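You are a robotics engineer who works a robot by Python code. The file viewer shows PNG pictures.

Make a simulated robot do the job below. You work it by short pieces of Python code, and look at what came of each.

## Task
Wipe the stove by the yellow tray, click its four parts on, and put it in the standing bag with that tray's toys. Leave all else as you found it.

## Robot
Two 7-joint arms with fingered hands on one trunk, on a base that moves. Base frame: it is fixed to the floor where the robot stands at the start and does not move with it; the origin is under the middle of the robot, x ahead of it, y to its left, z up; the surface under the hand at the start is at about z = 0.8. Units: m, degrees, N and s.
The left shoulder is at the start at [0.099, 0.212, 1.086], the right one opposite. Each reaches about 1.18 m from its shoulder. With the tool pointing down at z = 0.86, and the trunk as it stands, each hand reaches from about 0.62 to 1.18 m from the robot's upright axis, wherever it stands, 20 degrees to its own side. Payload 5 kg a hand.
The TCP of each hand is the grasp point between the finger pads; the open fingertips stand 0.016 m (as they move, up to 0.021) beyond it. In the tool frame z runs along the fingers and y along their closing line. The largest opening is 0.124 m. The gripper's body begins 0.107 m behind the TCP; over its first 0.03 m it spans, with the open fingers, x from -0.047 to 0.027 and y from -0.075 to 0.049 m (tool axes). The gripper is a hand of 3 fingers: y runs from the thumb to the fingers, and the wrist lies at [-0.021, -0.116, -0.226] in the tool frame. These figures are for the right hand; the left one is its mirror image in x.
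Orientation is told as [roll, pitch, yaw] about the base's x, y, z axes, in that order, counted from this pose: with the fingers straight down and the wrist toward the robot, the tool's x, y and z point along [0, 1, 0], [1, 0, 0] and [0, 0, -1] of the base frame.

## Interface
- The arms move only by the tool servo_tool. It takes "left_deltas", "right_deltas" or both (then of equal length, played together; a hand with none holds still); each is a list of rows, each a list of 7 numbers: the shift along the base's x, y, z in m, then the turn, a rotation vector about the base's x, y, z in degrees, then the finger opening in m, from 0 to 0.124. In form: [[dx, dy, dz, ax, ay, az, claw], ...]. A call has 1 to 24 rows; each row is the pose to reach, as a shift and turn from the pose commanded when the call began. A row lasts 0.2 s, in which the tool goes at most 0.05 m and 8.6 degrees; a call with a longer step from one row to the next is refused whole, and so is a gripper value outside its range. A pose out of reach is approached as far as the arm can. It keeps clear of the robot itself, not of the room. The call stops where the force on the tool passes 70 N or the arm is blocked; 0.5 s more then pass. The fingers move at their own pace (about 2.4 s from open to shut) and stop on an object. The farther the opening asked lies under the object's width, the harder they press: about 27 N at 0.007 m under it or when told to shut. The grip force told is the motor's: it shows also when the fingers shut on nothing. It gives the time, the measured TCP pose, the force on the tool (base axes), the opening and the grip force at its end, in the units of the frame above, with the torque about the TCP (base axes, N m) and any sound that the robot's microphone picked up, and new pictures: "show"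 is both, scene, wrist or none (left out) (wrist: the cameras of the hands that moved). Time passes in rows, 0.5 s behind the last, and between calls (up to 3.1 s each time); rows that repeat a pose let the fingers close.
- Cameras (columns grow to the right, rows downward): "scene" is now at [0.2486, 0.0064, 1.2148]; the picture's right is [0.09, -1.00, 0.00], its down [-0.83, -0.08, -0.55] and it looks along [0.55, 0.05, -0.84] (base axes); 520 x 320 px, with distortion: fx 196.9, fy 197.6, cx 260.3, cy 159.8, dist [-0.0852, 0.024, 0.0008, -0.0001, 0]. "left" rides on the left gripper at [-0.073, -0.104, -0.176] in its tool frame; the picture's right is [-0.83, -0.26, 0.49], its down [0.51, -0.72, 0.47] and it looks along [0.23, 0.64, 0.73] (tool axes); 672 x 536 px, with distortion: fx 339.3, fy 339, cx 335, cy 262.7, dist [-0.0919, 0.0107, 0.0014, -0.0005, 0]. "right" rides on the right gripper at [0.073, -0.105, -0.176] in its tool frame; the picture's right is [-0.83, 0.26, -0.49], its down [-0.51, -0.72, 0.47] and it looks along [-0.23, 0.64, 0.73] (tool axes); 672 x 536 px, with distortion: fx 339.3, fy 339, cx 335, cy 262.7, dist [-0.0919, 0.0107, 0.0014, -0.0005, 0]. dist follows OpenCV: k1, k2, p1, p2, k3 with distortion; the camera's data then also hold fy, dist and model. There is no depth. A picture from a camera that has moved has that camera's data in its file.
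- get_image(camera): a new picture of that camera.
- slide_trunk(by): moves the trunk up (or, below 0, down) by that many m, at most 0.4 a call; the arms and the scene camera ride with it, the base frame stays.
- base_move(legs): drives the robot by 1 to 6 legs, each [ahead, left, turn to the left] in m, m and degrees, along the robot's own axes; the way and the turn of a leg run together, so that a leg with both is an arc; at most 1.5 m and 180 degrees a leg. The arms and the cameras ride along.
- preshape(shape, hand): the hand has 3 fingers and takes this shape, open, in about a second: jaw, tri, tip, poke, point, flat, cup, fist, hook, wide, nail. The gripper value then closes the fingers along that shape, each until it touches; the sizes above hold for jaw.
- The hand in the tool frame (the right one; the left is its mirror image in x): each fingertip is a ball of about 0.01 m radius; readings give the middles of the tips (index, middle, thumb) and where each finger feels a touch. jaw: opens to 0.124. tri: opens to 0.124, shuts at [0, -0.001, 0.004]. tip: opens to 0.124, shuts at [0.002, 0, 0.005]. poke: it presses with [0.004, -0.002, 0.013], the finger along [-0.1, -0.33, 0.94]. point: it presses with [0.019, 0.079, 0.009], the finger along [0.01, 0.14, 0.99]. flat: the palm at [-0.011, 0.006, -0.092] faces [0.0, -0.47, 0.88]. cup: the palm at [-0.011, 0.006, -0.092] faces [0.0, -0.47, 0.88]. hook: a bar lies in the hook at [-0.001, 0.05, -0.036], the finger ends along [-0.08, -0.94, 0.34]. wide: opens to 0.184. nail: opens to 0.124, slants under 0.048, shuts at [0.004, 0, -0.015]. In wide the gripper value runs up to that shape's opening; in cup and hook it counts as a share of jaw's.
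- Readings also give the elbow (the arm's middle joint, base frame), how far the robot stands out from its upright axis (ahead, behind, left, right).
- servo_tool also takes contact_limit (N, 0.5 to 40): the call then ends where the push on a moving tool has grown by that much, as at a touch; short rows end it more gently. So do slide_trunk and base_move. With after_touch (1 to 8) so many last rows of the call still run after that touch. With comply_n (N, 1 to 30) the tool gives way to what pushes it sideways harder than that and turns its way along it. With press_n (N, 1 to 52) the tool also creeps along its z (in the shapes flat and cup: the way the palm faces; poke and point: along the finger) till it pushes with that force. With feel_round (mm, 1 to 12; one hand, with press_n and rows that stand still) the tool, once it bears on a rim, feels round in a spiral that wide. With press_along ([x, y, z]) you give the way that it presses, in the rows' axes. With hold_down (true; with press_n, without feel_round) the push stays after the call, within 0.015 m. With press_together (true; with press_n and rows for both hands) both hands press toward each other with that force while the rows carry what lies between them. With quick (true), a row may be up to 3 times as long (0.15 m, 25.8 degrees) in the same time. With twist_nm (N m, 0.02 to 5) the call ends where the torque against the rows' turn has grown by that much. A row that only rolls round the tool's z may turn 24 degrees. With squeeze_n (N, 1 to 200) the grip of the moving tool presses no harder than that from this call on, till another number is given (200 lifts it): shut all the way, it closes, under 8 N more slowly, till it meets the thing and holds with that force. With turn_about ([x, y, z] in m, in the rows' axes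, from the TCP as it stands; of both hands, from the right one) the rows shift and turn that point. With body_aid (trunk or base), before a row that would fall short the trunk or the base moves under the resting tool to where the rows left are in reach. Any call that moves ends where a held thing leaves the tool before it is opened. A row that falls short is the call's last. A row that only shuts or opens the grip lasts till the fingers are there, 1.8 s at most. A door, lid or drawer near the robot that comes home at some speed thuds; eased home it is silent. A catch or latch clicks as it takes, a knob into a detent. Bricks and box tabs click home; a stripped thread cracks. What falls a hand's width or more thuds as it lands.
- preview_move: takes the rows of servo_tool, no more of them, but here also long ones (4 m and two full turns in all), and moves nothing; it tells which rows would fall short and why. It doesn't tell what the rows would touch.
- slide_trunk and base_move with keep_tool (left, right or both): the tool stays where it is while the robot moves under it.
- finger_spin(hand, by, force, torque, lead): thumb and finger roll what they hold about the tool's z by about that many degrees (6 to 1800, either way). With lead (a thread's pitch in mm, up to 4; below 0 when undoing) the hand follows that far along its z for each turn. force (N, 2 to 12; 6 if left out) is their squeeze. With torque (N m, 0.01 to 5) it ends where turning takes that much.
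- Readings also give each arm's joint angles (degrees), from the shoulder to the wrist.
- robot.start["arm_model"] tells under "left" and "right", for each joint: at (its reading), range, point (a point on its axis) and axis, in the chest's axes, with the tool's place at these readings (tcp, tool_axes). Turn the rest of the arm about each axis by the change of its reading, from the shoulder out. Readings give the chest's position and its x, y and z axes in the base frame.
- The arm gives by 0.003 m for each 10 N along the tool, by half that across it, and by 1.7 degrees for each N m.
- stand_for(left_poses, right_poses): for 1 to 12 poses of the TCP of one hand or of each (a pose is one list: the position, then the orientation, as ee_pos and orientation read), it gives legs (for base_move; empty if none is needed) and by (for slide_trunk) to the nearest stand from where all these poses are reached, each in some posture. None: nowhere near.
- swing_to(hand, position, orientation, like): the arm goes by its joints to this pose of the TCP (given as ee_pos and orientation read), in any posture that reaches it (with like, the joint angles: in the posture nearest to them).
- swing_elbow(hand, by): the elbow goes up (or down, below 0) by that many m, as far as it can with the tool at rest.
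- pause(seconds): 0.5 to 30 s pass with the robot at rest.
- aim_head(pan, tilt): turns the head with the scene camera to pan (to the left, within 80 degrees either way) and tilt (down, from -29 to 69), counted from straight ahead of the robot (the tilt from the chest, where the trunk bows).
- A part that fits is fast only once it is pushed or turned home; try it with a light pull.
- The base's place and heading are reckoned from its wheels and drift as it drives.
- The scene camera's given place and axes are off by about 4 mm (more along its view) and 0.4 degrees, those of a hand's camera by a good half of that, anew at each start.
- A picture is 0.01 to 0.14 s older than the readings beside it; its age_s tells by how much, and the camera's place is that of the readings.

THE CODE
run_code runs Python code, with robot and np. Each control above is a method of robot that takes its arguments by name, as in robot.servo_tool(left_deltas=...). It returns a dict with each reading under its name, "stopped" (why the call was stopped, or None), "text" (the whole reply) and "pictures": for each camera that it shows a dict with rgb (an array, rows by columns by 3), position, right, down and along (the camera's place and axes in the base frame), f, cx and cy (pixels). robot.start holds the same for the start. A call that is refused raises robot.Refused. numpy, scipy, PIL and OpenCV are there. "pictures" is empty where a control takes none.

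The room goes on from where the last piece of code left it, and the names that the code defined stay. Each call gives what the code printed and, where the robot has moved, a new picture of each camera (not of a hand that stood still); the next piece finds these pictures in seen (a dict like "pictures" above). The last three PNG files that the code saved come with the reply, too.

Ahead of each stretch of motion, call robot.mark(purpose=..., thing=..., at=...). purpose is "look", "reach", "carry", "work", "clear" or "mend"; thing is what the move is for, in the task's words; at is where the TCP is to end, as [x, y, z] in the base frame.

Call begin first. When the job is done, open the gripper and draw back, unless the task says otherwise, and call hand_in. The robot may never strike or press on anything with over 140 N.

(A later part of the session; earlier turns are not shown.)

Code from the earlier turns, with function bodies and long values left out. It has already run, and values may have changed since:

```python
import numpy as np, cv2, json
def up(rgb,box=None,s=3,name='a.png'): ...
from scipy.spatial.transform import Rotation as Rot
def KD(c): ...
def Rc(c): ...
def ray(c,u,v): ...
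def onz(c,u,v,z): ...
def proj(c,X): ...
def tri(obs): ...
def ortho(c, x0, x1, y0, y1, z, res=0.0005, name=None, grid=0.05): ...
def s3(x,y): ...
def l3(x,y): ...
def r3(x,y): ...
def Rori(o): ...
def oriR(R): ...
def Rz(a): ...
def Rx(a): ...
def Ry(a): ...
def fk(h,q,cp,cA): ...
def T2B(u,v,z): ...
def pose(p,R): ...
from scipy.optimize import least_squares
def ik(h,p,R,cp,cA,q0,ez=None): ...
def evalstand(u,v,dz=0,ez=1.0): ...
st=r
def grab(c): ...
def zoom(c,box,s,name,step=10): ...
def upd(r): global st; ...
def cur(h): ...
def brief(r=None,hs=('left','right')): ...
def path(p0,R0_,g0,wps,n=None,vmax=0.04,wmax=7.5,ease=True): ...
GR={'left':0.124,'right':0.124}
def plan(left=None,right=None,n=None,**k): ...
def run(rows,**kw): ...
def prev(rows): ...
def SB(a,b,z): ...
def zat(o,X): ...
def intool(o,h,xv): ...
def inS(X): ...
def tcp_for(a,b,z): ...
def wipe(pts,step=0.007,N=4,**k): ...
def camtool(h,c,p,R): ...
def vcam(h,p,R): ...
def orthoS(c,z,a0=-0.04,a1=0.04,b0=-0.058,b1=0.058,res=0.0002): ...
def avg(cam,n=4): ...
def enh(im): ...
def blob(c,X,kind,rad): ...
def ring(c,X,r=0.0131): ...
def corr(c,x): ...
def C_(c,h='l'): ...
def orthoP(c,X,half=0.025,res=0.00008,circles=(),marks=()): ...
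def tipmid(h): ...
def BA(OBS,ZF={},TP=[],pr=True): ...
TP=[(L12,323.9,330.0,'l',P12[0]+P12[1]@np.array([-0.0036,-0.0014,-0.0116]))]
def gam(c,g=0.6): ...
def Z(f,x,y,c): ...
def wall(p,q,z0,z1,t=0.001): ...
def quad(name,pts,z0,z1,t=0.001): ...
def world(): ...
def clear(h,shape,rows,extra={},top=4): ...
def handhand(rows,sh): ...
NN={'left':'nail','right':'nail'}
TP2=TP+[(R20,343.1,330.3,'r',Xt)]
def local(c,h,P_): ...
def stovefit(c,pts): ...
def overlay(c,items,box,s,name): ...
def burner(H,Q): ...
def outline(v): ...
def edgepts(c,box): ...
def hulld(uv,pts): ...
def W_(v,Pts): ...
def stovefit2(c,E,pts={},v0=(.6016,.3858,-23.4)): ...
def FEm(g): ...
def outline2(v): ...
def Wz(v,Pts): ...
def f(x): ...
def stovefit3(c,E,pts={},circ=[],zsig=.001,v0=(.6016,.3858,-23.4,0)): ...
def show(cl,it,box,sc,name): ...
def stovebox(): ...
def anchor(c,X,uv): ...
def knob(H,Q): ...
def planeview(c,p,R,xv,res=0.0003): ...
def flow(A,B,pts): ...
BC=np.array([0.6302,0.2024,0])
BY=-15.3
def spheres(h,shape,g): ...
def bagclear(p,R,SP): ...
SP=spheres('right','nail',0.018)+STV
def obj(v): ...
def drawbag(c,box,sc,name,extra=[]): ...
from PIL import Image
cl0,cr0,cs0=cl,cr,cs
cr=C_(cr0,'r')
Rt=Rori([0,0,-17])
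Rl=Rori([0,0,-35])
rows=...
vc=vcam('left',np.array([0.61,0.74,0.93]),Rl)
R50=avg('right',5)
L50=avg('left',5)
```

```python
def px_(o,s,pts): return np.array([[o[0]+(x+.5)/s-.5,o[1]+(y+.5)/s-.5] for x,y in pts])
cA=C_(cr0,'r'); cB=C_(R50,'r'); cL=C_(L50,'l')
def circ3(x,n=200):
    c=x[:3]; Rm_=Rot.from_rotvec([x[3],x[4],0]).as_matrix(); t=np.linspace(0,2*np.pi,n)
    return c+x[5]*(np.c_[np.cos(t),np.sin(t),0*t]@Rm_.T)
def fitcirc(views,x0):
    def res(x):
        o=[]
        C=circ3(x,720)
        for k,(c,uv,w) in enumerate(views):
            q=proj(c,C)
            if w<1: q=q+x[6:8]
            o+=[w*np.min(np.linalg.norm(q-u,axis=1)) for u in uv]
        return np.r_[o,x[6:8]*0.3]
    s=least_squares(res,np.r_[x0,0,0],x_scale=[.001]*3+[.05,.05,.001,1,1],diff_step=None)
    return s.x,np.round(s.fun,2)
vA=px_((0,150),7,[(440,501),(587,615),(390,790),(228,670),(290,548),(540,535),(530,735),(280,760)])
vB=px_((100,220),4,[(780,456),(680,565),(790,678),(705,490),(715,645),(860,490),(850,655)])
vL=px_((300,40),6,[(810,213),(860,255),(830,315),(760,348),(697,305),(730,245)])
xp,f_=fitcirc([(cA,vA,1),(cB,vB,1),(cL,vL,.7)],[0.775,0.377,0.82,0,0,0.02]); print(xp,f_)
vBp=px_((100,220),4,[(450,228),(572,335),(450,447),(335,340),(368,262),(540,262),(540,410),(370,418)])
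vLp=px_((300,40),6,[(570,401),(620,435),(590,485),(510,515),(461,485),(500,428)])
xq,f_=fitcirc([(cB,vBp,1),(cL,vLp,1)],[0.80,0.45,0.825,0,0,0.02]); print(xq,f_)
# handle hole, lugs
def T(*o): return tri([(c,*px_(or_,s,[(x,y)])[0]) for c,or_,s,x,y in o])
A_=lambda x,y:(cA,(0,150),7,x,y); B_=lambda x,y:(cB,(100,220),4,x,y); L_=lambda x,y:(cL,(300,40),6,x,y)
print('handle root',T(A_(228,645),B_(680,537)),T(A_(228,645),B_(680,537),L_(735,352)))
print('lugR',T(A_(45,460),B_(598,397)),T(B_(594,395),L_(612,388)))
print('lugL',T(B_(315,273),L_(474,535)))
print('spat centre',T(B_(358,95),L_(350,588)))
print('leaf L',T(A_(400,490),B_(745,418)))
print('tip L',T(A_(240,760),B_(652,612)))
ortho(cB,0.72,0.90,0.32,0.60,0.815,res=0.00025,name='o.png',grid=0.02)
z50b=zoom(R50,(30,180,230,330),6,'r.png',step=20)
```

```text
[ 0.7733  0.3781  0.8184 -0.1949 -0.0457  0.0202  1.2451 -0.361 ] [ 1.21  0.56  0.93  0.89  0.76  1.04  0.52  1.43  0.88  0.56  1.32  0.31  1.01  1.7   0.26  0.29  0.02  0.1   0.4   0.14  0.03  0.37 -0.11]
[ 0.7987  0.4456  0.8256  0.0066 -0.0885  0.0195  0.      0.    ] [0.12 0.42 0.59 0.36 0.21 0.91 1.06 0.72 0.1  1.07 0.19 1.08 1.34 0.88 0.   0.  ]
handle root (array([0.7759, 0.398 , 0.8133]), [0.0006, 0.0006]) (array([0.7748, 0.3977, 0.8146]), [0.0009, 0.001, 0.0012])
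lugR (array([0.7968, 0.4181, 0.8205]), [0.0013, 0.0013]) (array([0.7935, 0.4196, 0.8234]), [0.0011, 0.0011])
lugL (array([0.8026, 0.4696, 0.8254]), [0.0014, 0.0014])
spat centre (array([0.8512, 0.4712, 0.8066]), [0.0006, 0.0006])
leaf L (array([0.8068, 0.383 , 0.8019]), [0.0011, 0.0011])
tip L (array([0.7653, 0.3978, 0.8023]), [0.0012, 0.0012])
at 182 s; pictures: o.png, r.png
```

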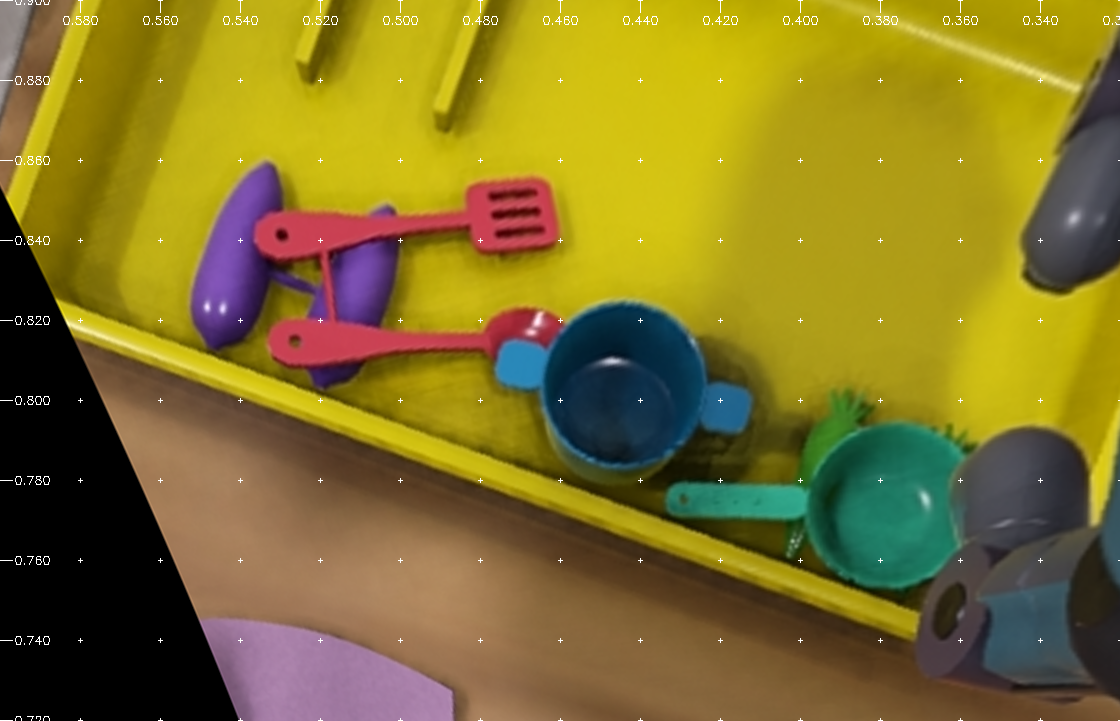

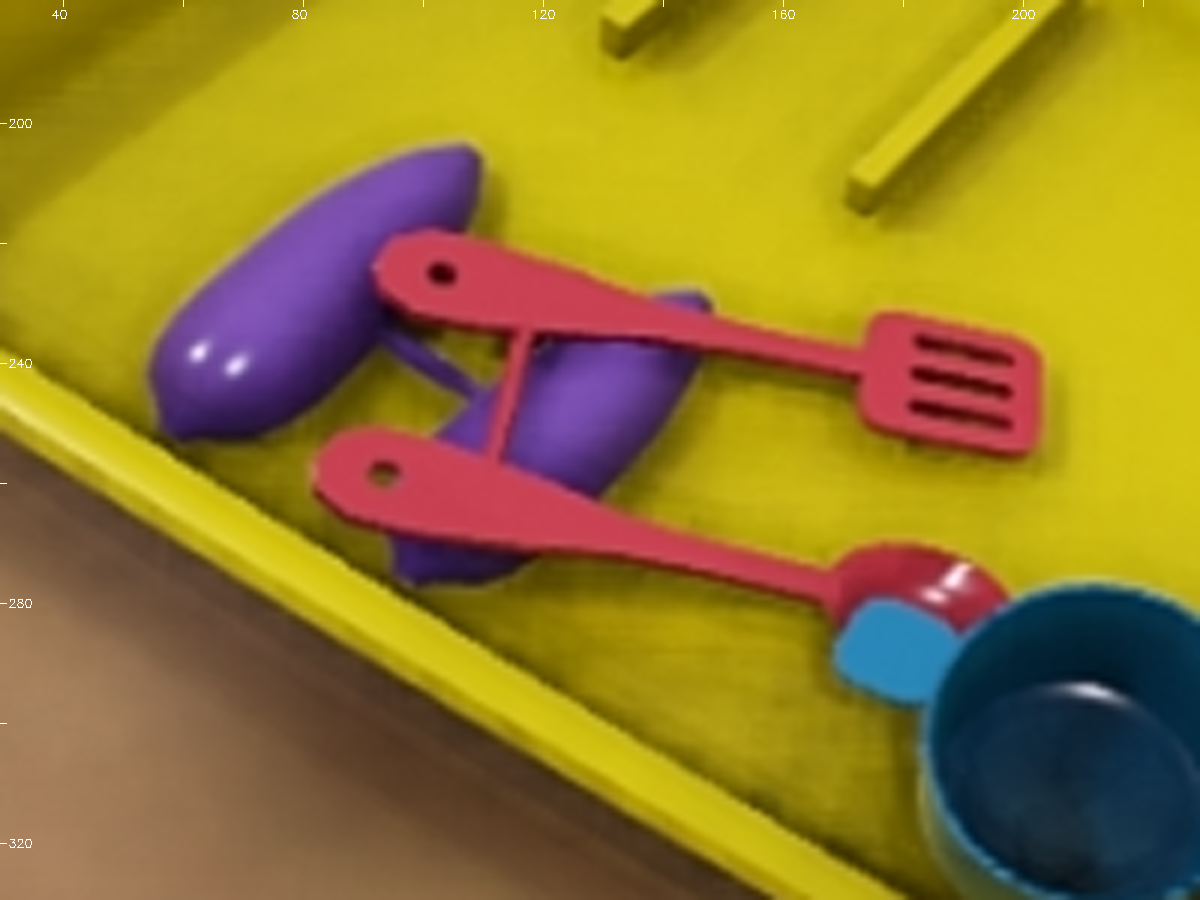

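```python
robot.mark(purpose="reach",thing="toy frying pan in the yellow tray",at=[0.7917,0.3702,0.8214])
upd(robot.preshape(shape='tip',hand='right'))
NN={'left':'nail','right':'tip'}
print(GR)
GR['right']=0.124
Rpan=Rori([0,10,-17]); print(Rpan)
ppan=np.array([0.7917,0.3702,0.8214])
rows=plan(right=[(ppan+[0,0,0.022],Rpan,0.014)],n=9)
print(np.array(rows['right_deltas']))
clear('right','tip',rows)
r=run(rows)
brief(hs=('right',)); print(st['right_fingertips'])
R51=avg('right',4); L51=avg('left',4); PR51=cur('right')
z51=zoom(R51,(240,260,400,400),7,'r.png',step=20)
zl51=zoom(L51,(380,40,480,120),10,'l.png',step=20)
```

```text
{'left': 0.03, 'right': 0.03}
[[ 0.2924  0.9418 -0.1661]
 [ 0.9563 -0.2879  0.0508]
 [ 0.     -0.1736 -0.9848]]
[[ 0.0008 -0.0001 -0.0017  0.1978  0.6206  0.0125  0.1168]
 [ 0.0024 -0.0003 -0.0051  0.5934  1.8618  0.0376  0.1023]
 [ 0.0039 -0.0005 -0.0085  0.9889  3.103   0.0627  0.0878]
 [ 0.0055 -0.0006 -0.0118  1.3845  4.3442  0.0878  0.0733]
 [ 0.0071 -0.0008 -0.0152  1.7801  5.5853  0.1129  0.0589]
 [ 0.0087 -0.001  -0.0186  2.1756  6.8265  0.138   0.0444]
 [ 0.0103 -0.0012 -0.022   2.5712  8.0677  0.1631  0.0299]
 [ 0.0114 -0.0013 -0.0245  2.8679  8.9986  0.1819  0.0191]
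 [ 0.012  -0.0014 -0.0257  3.0063  9.433   0.1907  0.014 ]]
right clearance [('tray3', (0.0183, 'ttip', 6)), ('tray0', (0.0325, 'ttip', 8)), ('sheet', (0.0576, 'itip', 0)), ('tray1', (0.0607, 'itip', 0))]
t 186.4 stopped: None
  right [0.7917, 0.3708, 0.842] [0.2, 10.0, -17.1] F [0.4, 0.2, -0.4] T [-0.01, -0.01, 0.03] op 0.0192 g 0.1 elb [0.3909, 0.0736, 1.0266]
  * right joints allow a turn about the tool's z of : [90.0, -120.0]
[[0.0028, 0.016, 0.0046], [-0.0125, -0.0043, -0.0567], [0.0003, -0.0218, 0.0026]]
at 186 s; pictures: scene, right, r.png, l.png
```

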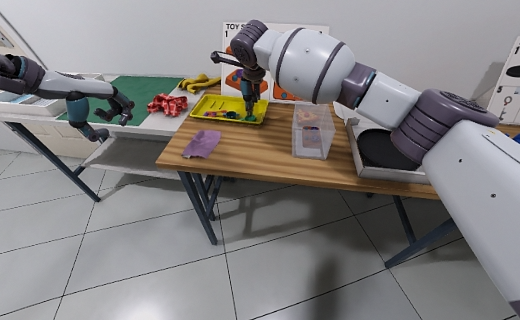

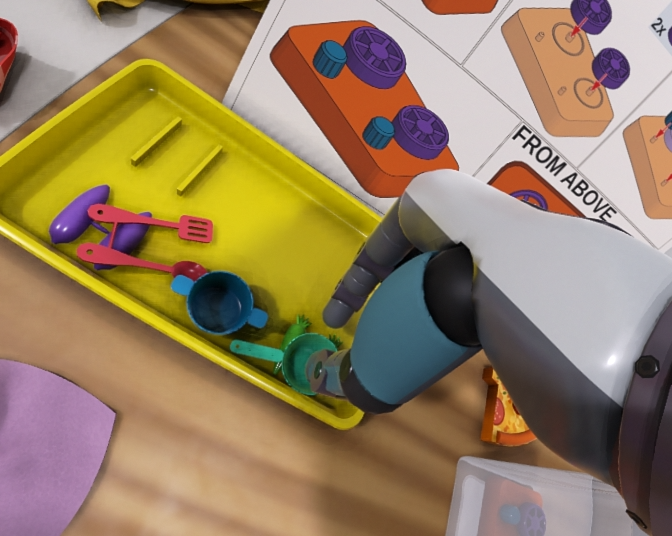

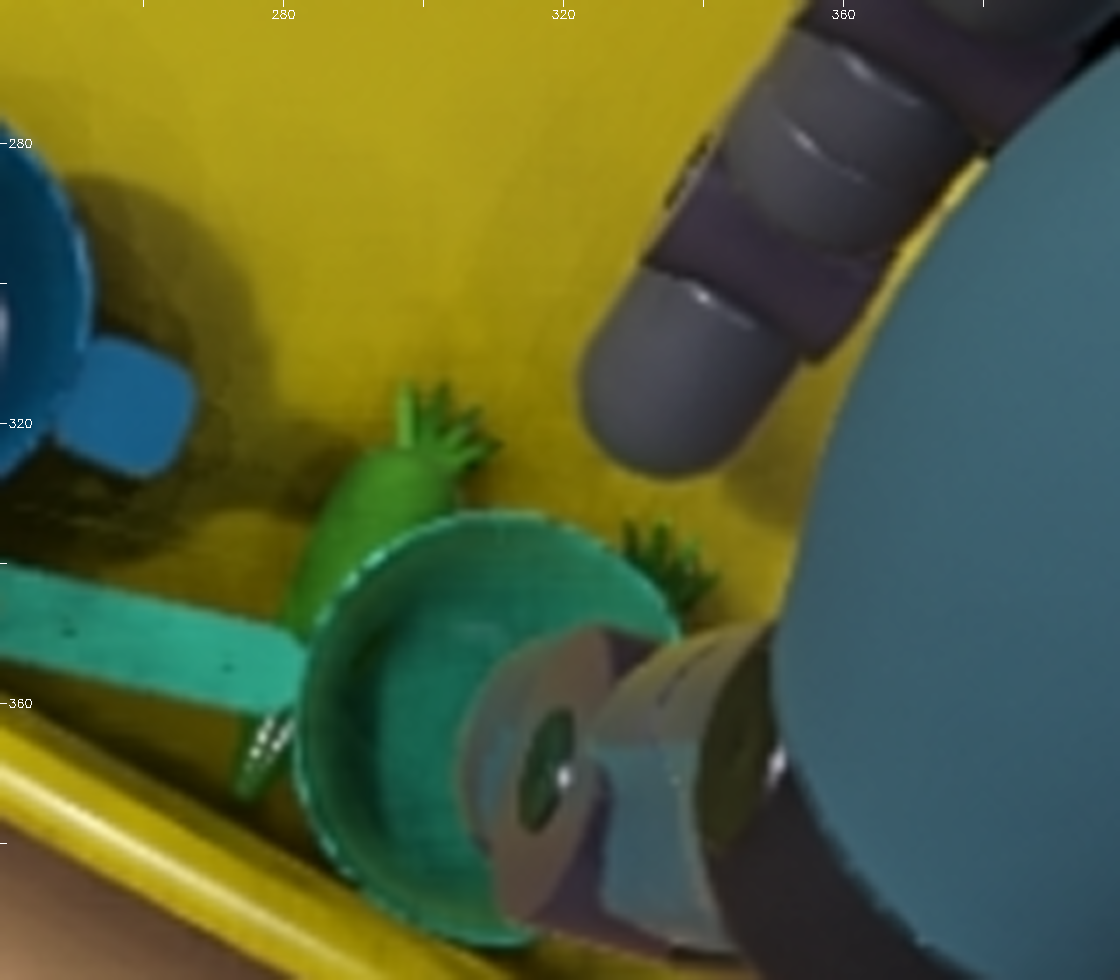

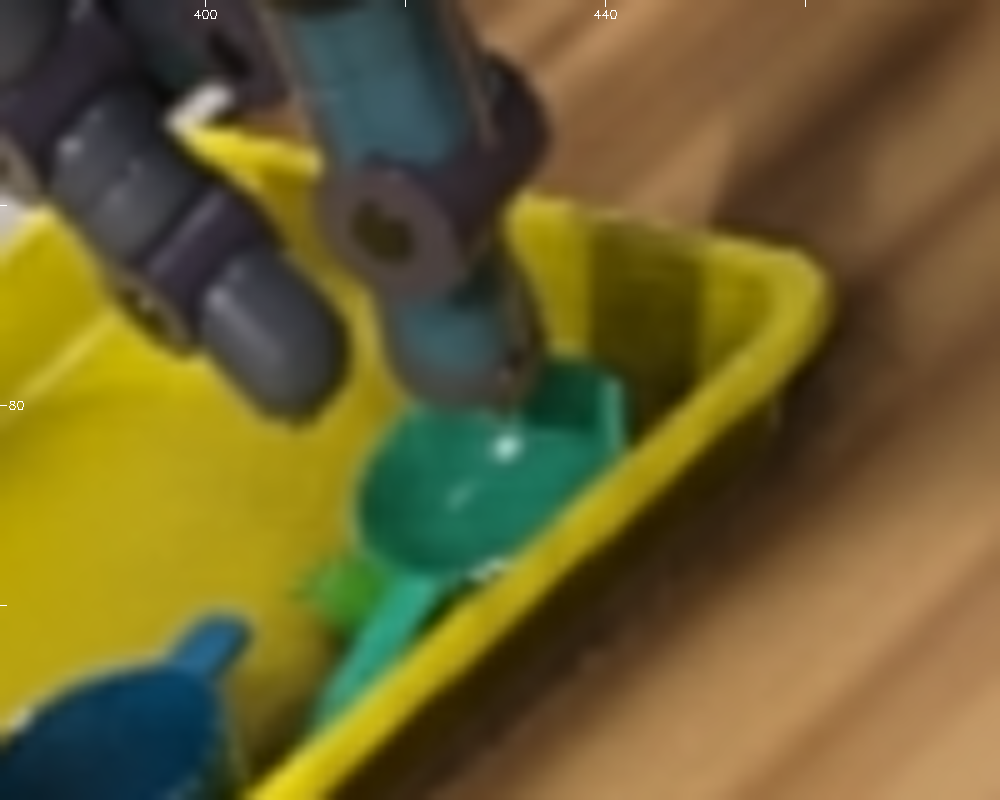

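```python
rr_=robot.get_image(camera='right'); print({k:v for k,v in rr_.items() if k not in('pictures','text')}.keys())
c=C_(R51,'r'); p,R=PR51
it_=p+R@np.array([0.0028,0.0138,0.0046]); tt_=p+R@np.array([0.0003,-0.0195,0.003])
print(it_,tt_)
print('index proj',(proj(c,it_)[0]-[240,260])*7,'thumb',(proj(c,tt_)[0]-[240,260])*7)
print('left view', (proj(C_(L51,'l'),it_)[0]-[380,40])*10,(proj(C_(L51,'l'),tt_)[0]-[380,40])*10)
vC=px_((240,260),7,[(490,510),(298,720),(480,945),(360,570),(620,565),(345,875),(675,625)])
xp2,f_=fitcirc([(cA,vA,1),(cB,vB,1),(c,vC,1),(cL,vL,.7)],xp[:6]); print(xp2,f_)
def ballring(c,X,rad):
    d=X-c['position']; d/=np.linalg.norm(d); a=np.cross(d,[0,0,1]); a/=np.linalg.norm(a); b=np.cross(d,a); t=np.linspace(0,2*np.pi,40)
    return X+rad*(np.outer(np.cos(t),a)+np.outer(np.sin(t),b))
def draw(c,box,s,name,curves):
    from PIL import ImageDraw
    im=Image.fromarray(c['rgb']).crop(box).resize(((box[2]-box[0])*s,(box[3]-box[1])*s),Image.BICUBIC); d=ImageDraw.Draw(im)
    for X,col in curves:
        q=(proj(c,np.atleast_2d(X))-box[:2]+.5)*s
        if len(q)==1: d.ellipse([q[0,0]-3,q[0,1]-3,q[0,0]+3,q[0,1]+3],outline=col)
        else: d.line([tuple(v) for v in q],fill=col,width=1)
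    im.save(name)
draw(c,(240,260,400,400),7,'r.png',[(circ3(xp2),'white'),(ballring(c,it_,.01),'red'),(ballring(c,tt_,.01),'red'),(ballring(c,it_-[0,0,.0206],.01),'blue'),(ballring(c,tt_-[0,0,.0206],.01),'blue')])
```

```text
dict_keys(['stopped', 'taken'])
[0.8048 0.3697 0.8351] [0.7729 0.3769 0.8424]
index proj [692.3477 400.7901] thumb [626.815  722.3764]
left view [274.3488 337.773 ] [422.2389 314.4969]
[ 0.7743  0.3781  0.8167 -0.1623 -0.0456  0.0203  1.4379 -1.2665] [ 1.28  0.13  0.89  0.77  0.69  1.    1.    1.09  1.62  0.06  2.19  0.72  1.29  1.34  0.95  1.57  0.24  1.17  1.08  0.69  0.3   0.51  0.03  0.01
  0.18  0.22  0.21  0.15  0.43 -0.38]
at 186 s; pictures: r.png
```

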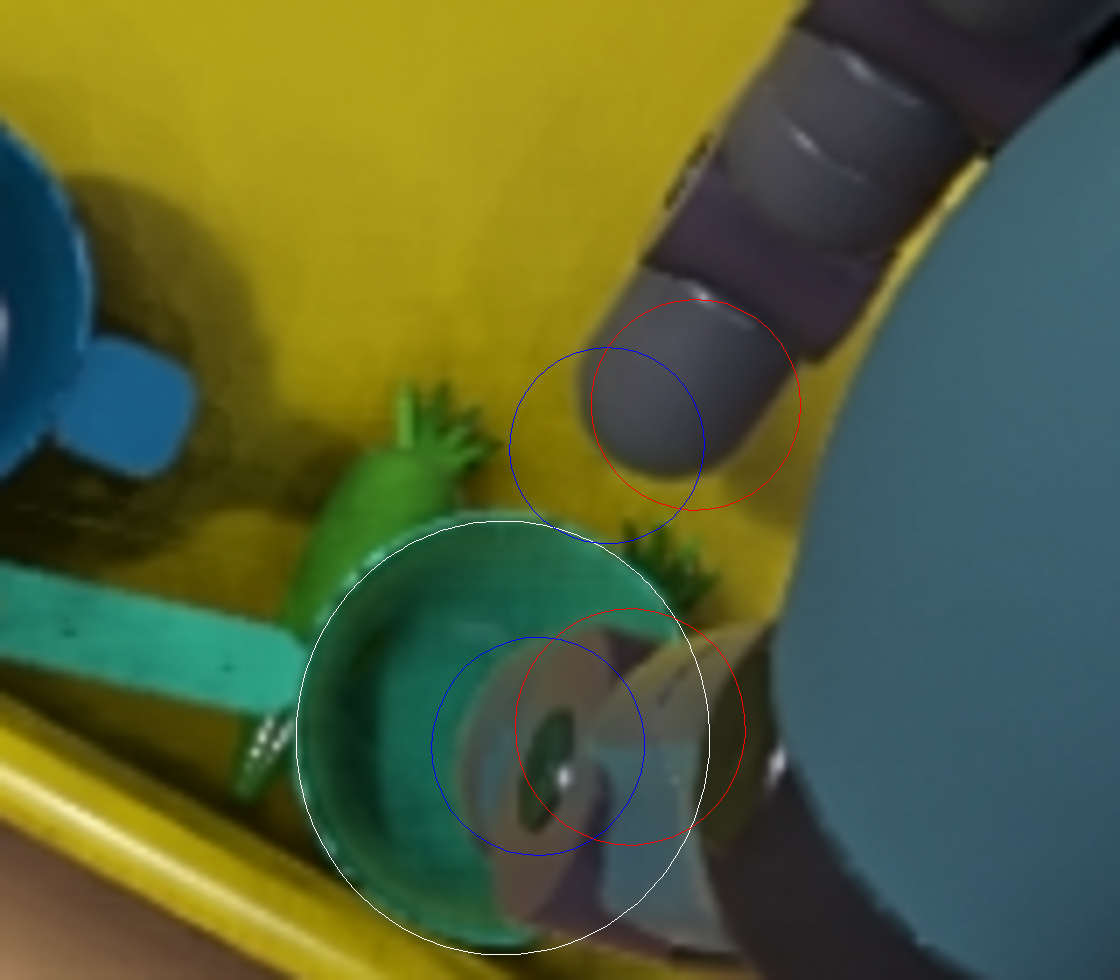

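```python
p,R=cur('right')
tgt=np.array([0.7937,0.3700,0.8175])
d=tgt-p
rows={'right_deltas':[[d[0]*a,d[1]*a,d[2]*b,0,0,0,0.014] for a,b in [(.6,.2),(1,.4),(1,.58),(1,.72),(1,.84),(1,.93),(1,1)]]}
r=run(rows,contact_limit=2.0)
brief(hs=('right',)); print(st['right_fingertips'])
R52=avg('right',4); L52=avg('left',4); PR52=cur('right')
z52=zoom(R52,(240,260,400,400),7,'r.png',step=20)
zl52=zoom(L52,(380,40,480,120),10,'l.png',step=20)
```

```text
t 188.2 stopped: stopped in row 7 (right hand): the force on the tool changed by as much as was asked; the commanded pose now lies on the row's line, as far along as the tool got
  right [0.7936, 0.3695, 0.8227] [0.2, 9.9, -17.1] F [0.3, 0.3, 0.8] T [-0.02, -0.01, -0.03] op 0.0149 g 0.1 elb [0.3894, 0.0739, 1.0145]
  * right_touch : [[0.0061, 0.0191, 0.0164], None, None]
  * right joints allow a turn about the tool's z of : [90.0, -110.0]
  * stopped in row 7 (right hand) : the force on the tool changed by as much as was asked; the commanded pose now lies on the row's line, as far along as the tool got
[[0.0031, 0.0172, 0.0059], [-0.0125, -0.0043, -0.0567], [0.0005, -0.0184, 0.0034]]
at 188 s; pictures: scene, right, r.png, l.png
```

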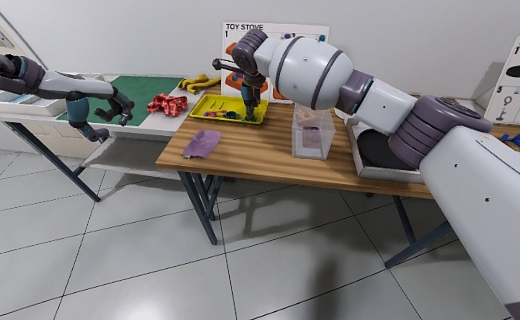

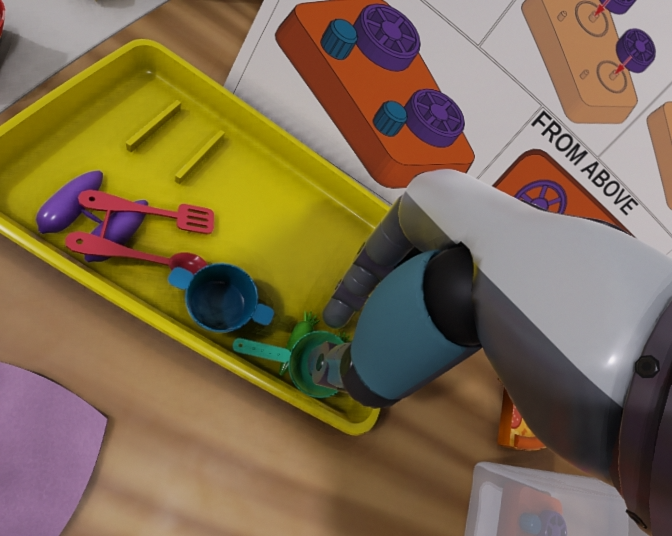

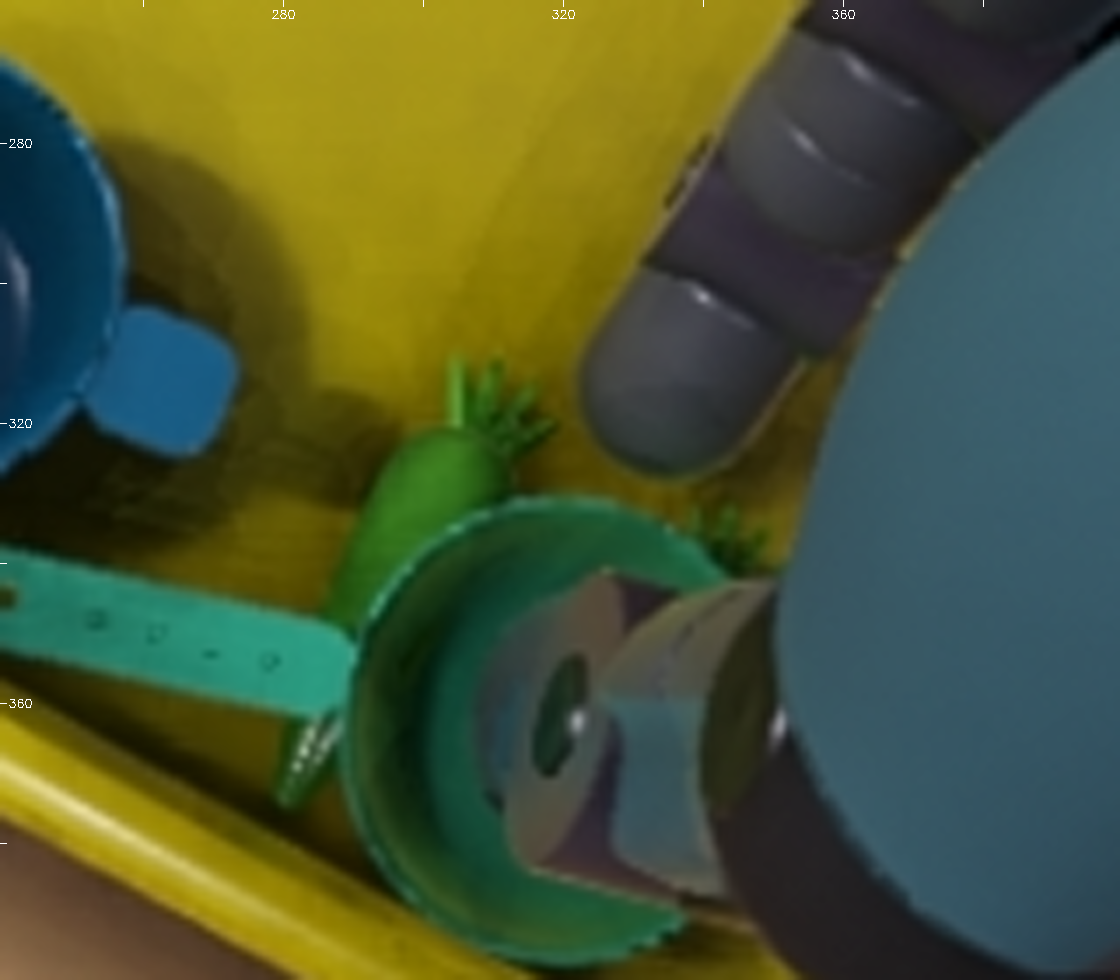

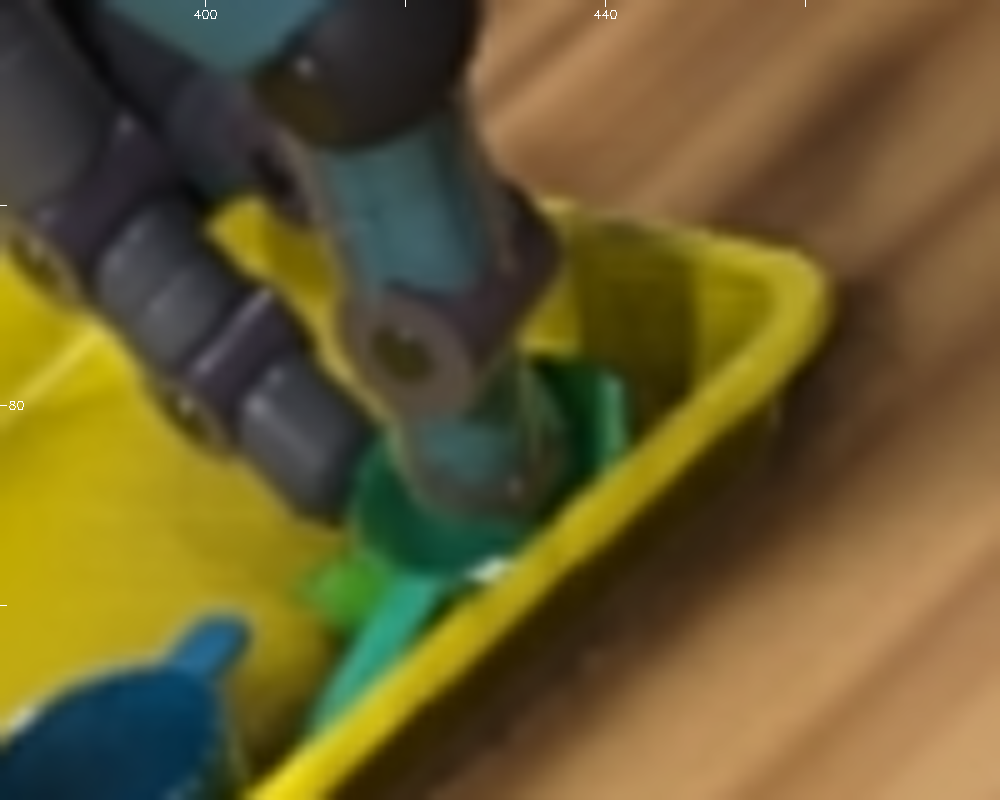

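```python
ax=Rpan[:,0]*-4
rows={'right_deltas':[[0,0,-0.0008,*ax,0.012],[0,0,-0.0008,*ax,0.0],[0,0,-0.0008,*ax,0.0],[0,0,-0.0008,*ax,0.0]]}
r=run(rows,squeeze_n=6)
brief(hs=('right',)); print(st['right_fingertips'])
R53=avg('right',3); L53=avg('left',3)
z53=zoom(R53,(240,260,400,400),7,'r.png',step=20)
zl53=zoom(L53,(380,40,480,120),10,'l.png',step=20)
```

```text
t 190.4 stopped: None
  right [0.7929, 0.3712, 0.8228] [0.1, 6.1, -17.1] F [0.6, -0.2, 0.5] T [0.0, 0.0, -0.03] op 0.0015 g 5.7 elb [0.383, 0.0686, 1.0118]
  * left_mean force : [0.11, -0.12, 0.15]
  * right_mean force : [-0.05, 0.15, 0.12]
  * right_touch : [[0.0043, 0.0027, 0.006], None, [0.0004, -0.0015, 0.0061]]
  * right joints allow a turn about the tool's z of : [100.0, -120.0]
[[0.0032, 0.0107, 0.0051], [-0.0126, -0.0048, -0.0633], [-0.0002, -0.0089, 0.0032]]
at 190 s; pictures: scene, right, r.png, l.png
```

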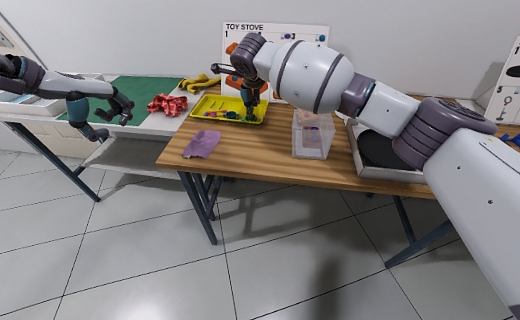

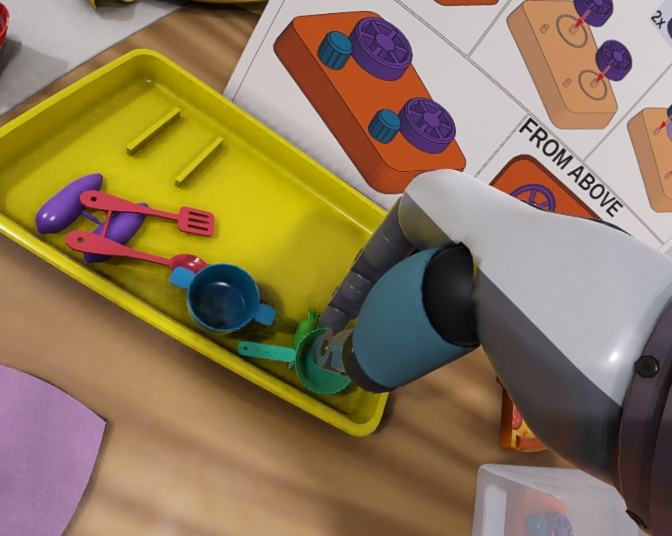

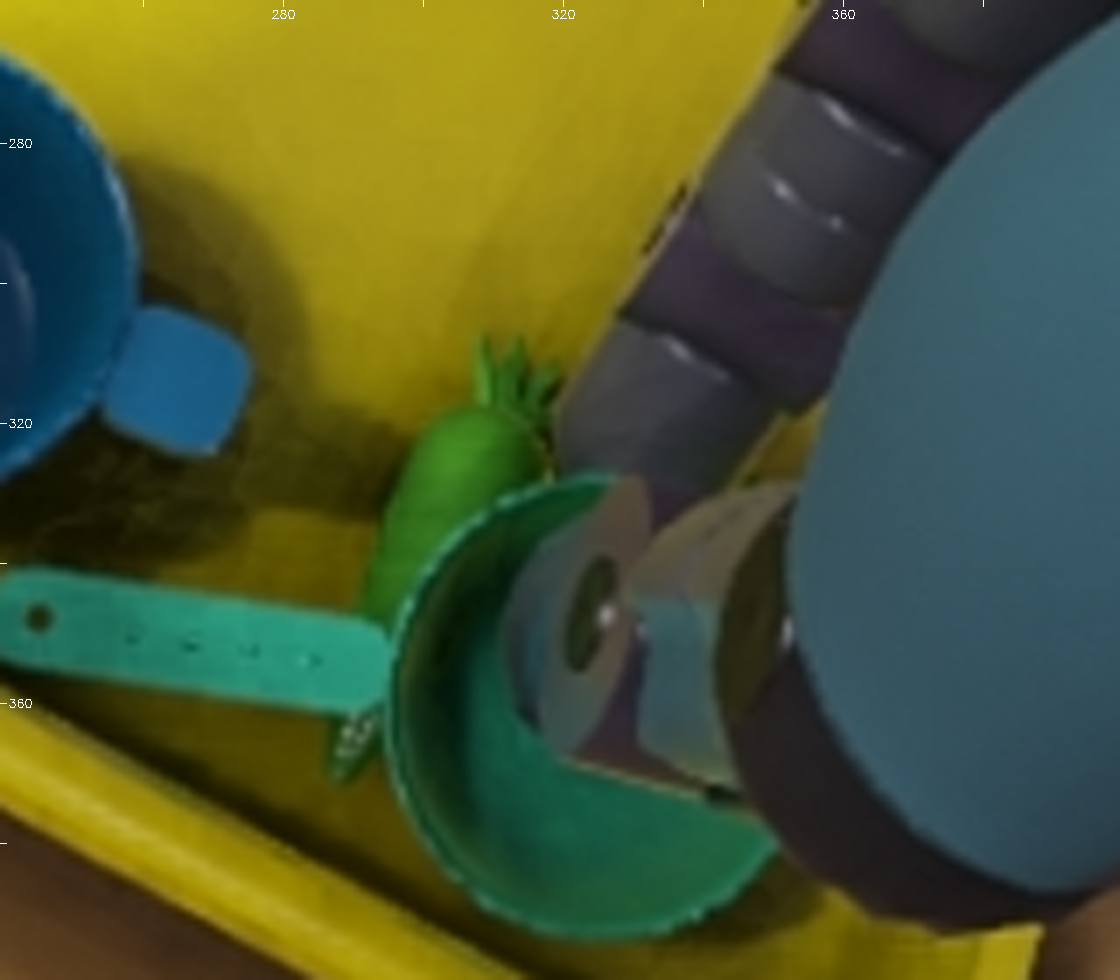

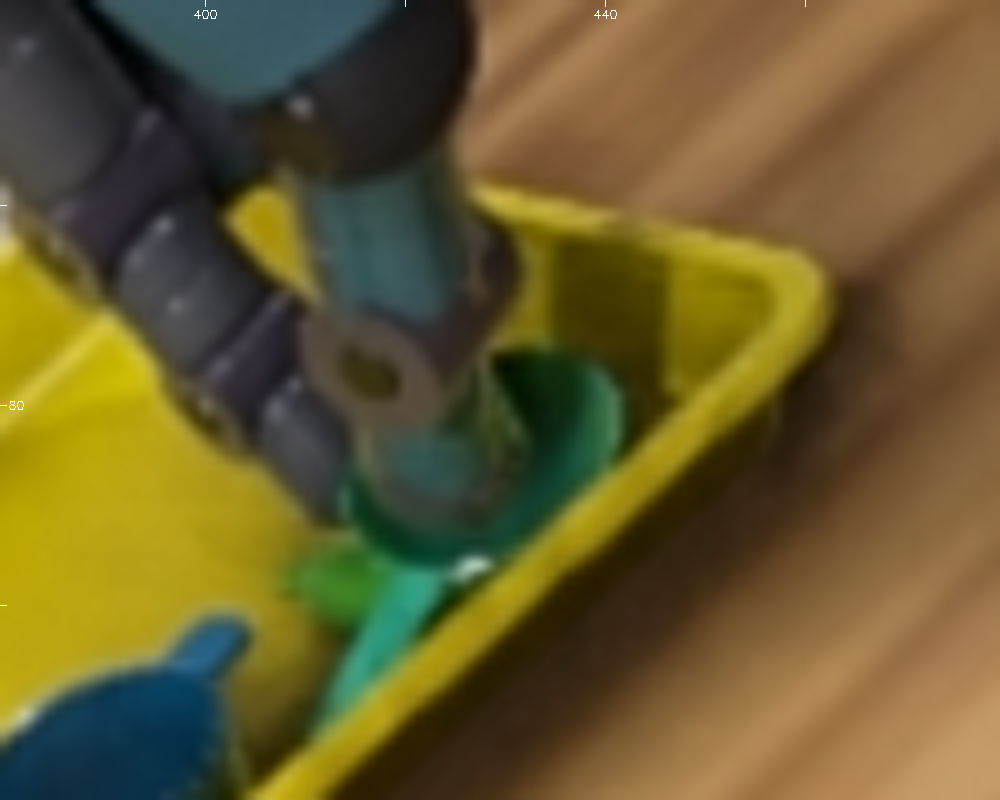

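```python
robot.mark(purpose="carry",thing="toy frying pan into the standing bag",at=[0.62,0.20,0.845])
rows={'right_deltas':[[0,0,z,0,0,0,0.0] for z in [0.003,0.008,0.016,0.026,0.036,0.043]]}
r=run(rows)
brief(hs=('right',)); print(st['right_fingertips'])
R54=avg('right',3); L54=avg('left',3); PR54=cur('right')
z54=zoom(R54,(200,260,400,440),6,'r.png',step=20)
zl54=zoom(L54,(380,20,480,120),10,'l.png',step=20)
```

```text
t 192.0 stopped: None
  right [0.7942, 0.3709, 0.867] [0.1, 6.1, -17.1] F [-0.2, -0.4, 0.9] T [0.01, -0.01, -0.01] op 0.0 g 3.5 elb [0.3862, 0.0691, 1.0341]
  * right_touch : [[0.0049, 0.0022, 0.006], None, [0.0016, -0.0013, 0.0063]]
  * right joints allow a turn about the tool's z of : [100.0, -120.0]
[[0.0038, 0.0099, 0.0046], [-0.0134, -0.0042, -0.0659], [0.0, -0.0094, 0.0034]]
at 192 s; pictures: scene, right, r.png, l.png
```

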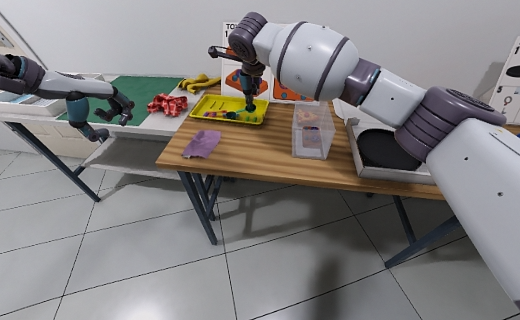

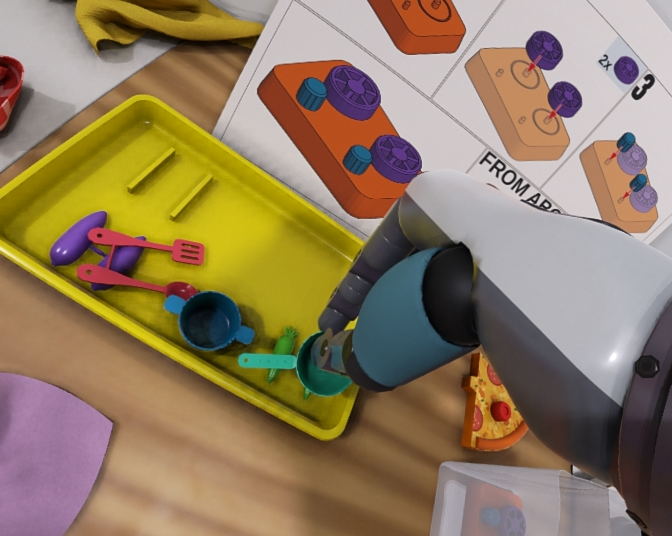

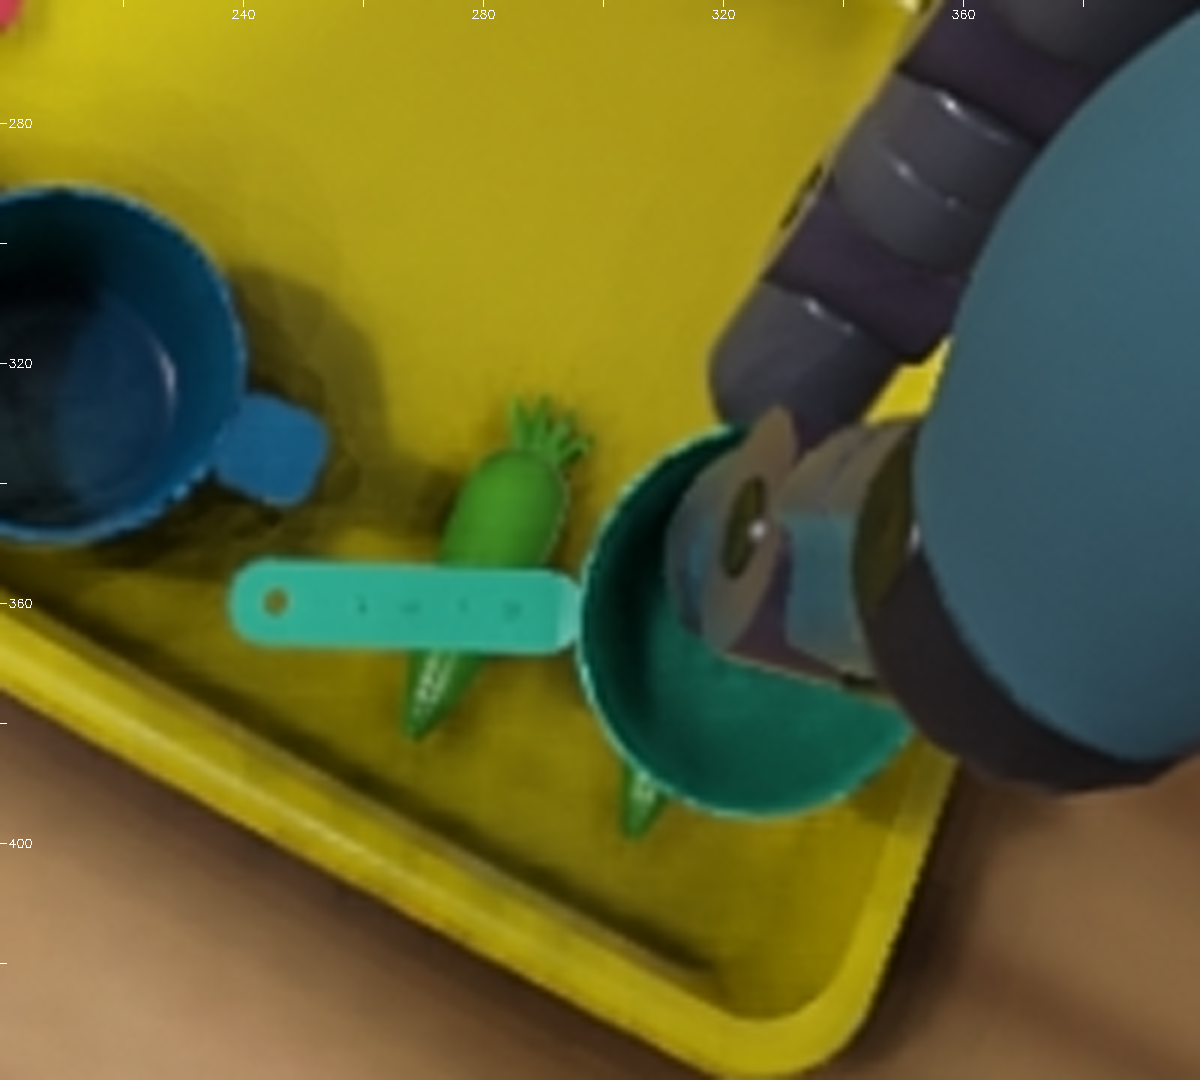

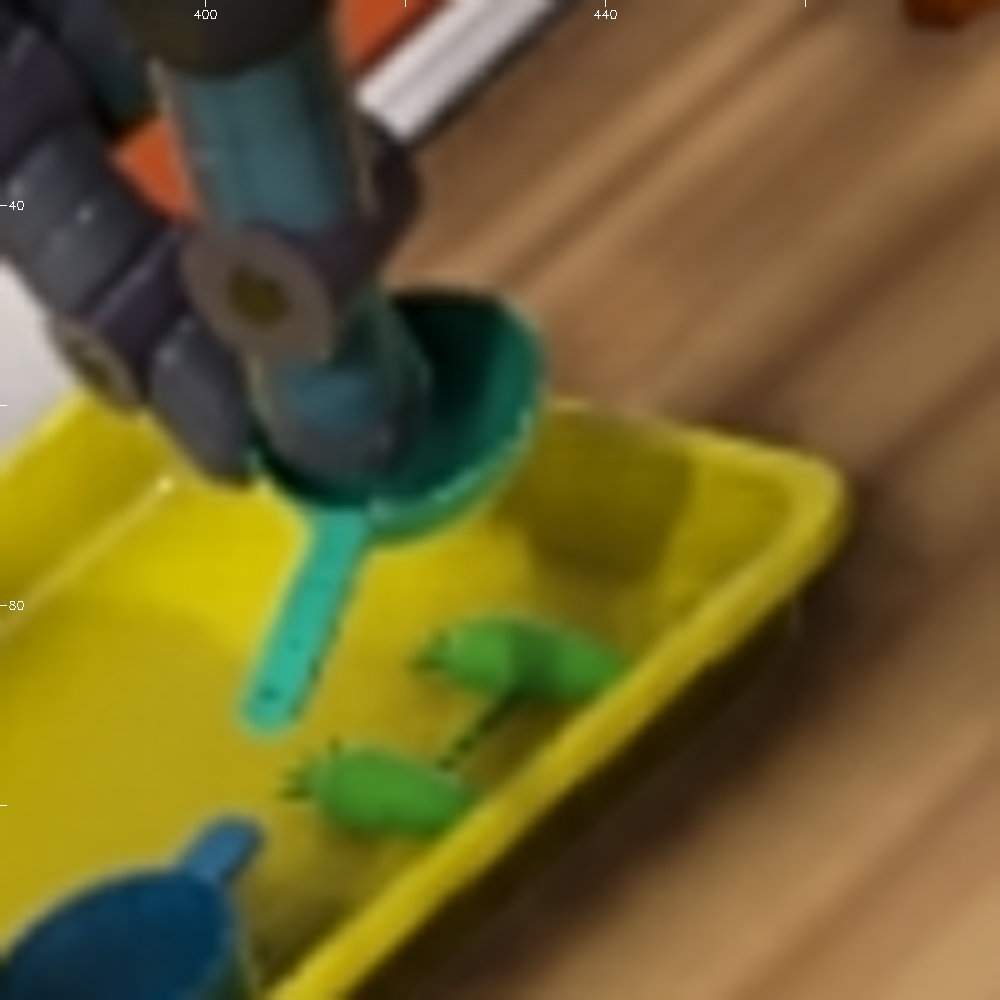

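```python
ub=np.array([np.cos(np.radians(BY)),np.sin(np.radians(BY)),0]); vb_=np.array([-ub[1],ub[0],0]); BC3=np.array([BC[0],BC[1],0])
toB=lambda X: np.array([(X-BC3)@ub,(X-BC3)@vb_,X[2]])
frB=lambda u,v,z: BC3+u*ub+v*vb_+np.array([0,0,z])
for nm,(x,y),z in [('b1',(440,545),.828),('b2',(437,680),.828),('k1',(365,528),.83),('k2',(355,667),.83),('c1',(335,468),.819),('c2',(488,492),.819),('c4',(308,758),.819),
   ('rim nl',(272,935),.911),('rim nr',(700,922),.911),('rim fl',(322,290),.911),('rim fr',(650,345),.911),('base nl',(170,938),.8),('base fl',(228,455),.8),('base nr',(487,922),.8),('base fr',(490,490),.8)]:
    u,v=px_((150,150),3,[(x,y)])[0]; print(nm,toB(onz(cA,u,v,z)))
c=C_(R54,'r'); cl_=C_(L54,'l'); p,R=PR54
hole=tri([(c,*px_((200,260),6,[(276,602)])[0]),(cl_,*px_((380,20),10,[(270,695)])[0])]); print(hole, R.T@(hole[0]-p))
vC=px_((200,260),6,[(720,428),(625,490),(580,620),(620,745),(760,818),(870,780)])
vL2=px_((380,20),10,[(450,288),(520,310),(546,370),(500,460),(400,512),(300,500)])
xq2,f_=fitcirc([(c,vC,1),(cl_,vL2,1)],[0.777,0.377,0.862,-0.3,0,0.02]); print(xq2,f_, R.T@(xq2[:3]-p))
print(SP[:3],len(SP))
```

```text
b1 [ 0.0431 -0.0173  0.828 ]
b2 [-0.0019 -0.0169  0.828 ]
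k1 [0.0442 0.0103 0.83  ]
k2 [-0.0008  0.0111  0.83  ]
c1 [0.0685 0.0184 0.819 ]
c2 [ 0.0699 -0.04    0.819 ]
c4 [-0.0263  0.0205  0.819 ]
rim nl [-0.0748  0.0534  0.911 ]
rim nr [-0.0749 -0.0492  0.911 ]
rim fl [0.0753 0.0542 0.911 ]
rim fr [ 0.0859 -0.0513  0.911 ]
base nl [-0.0742  0.0513  0.8   ]
base fl [0.0749 0.0512 0.8   ]
base nr [-0.071  -0.0475  0.8   ]
base fr [ 0.0798 -0.0503  0.8   ]
(array([0.7702, 0.4225, 0.8508]), [0.0008, 0.0008]) [ 0.0422 -0.0362  0.0202]
[ 0.7757  0.3729  0.859  -0.0834 -0.3354  0.0209  0.      0.    ] [0.49 0.7  0.26 0.36 0.11 0.22 0.35 0.78 0.44 0.06 0.17 0.64 0.   0.  ] [-0.0036 -0.0173  0.0099]
[(array([ 0.003 , -0.0195, -0.015 ]), 0.012, 'ttip'), (array([ 0.    , -0.0465, -0.029 ]), 0.014, 'tIP'), (array([ 0.    , -0.0485, -0.066 ]), 0.017, 'tMCP')] 23
at 192 s; pictures: none, as the robot has not moved
```

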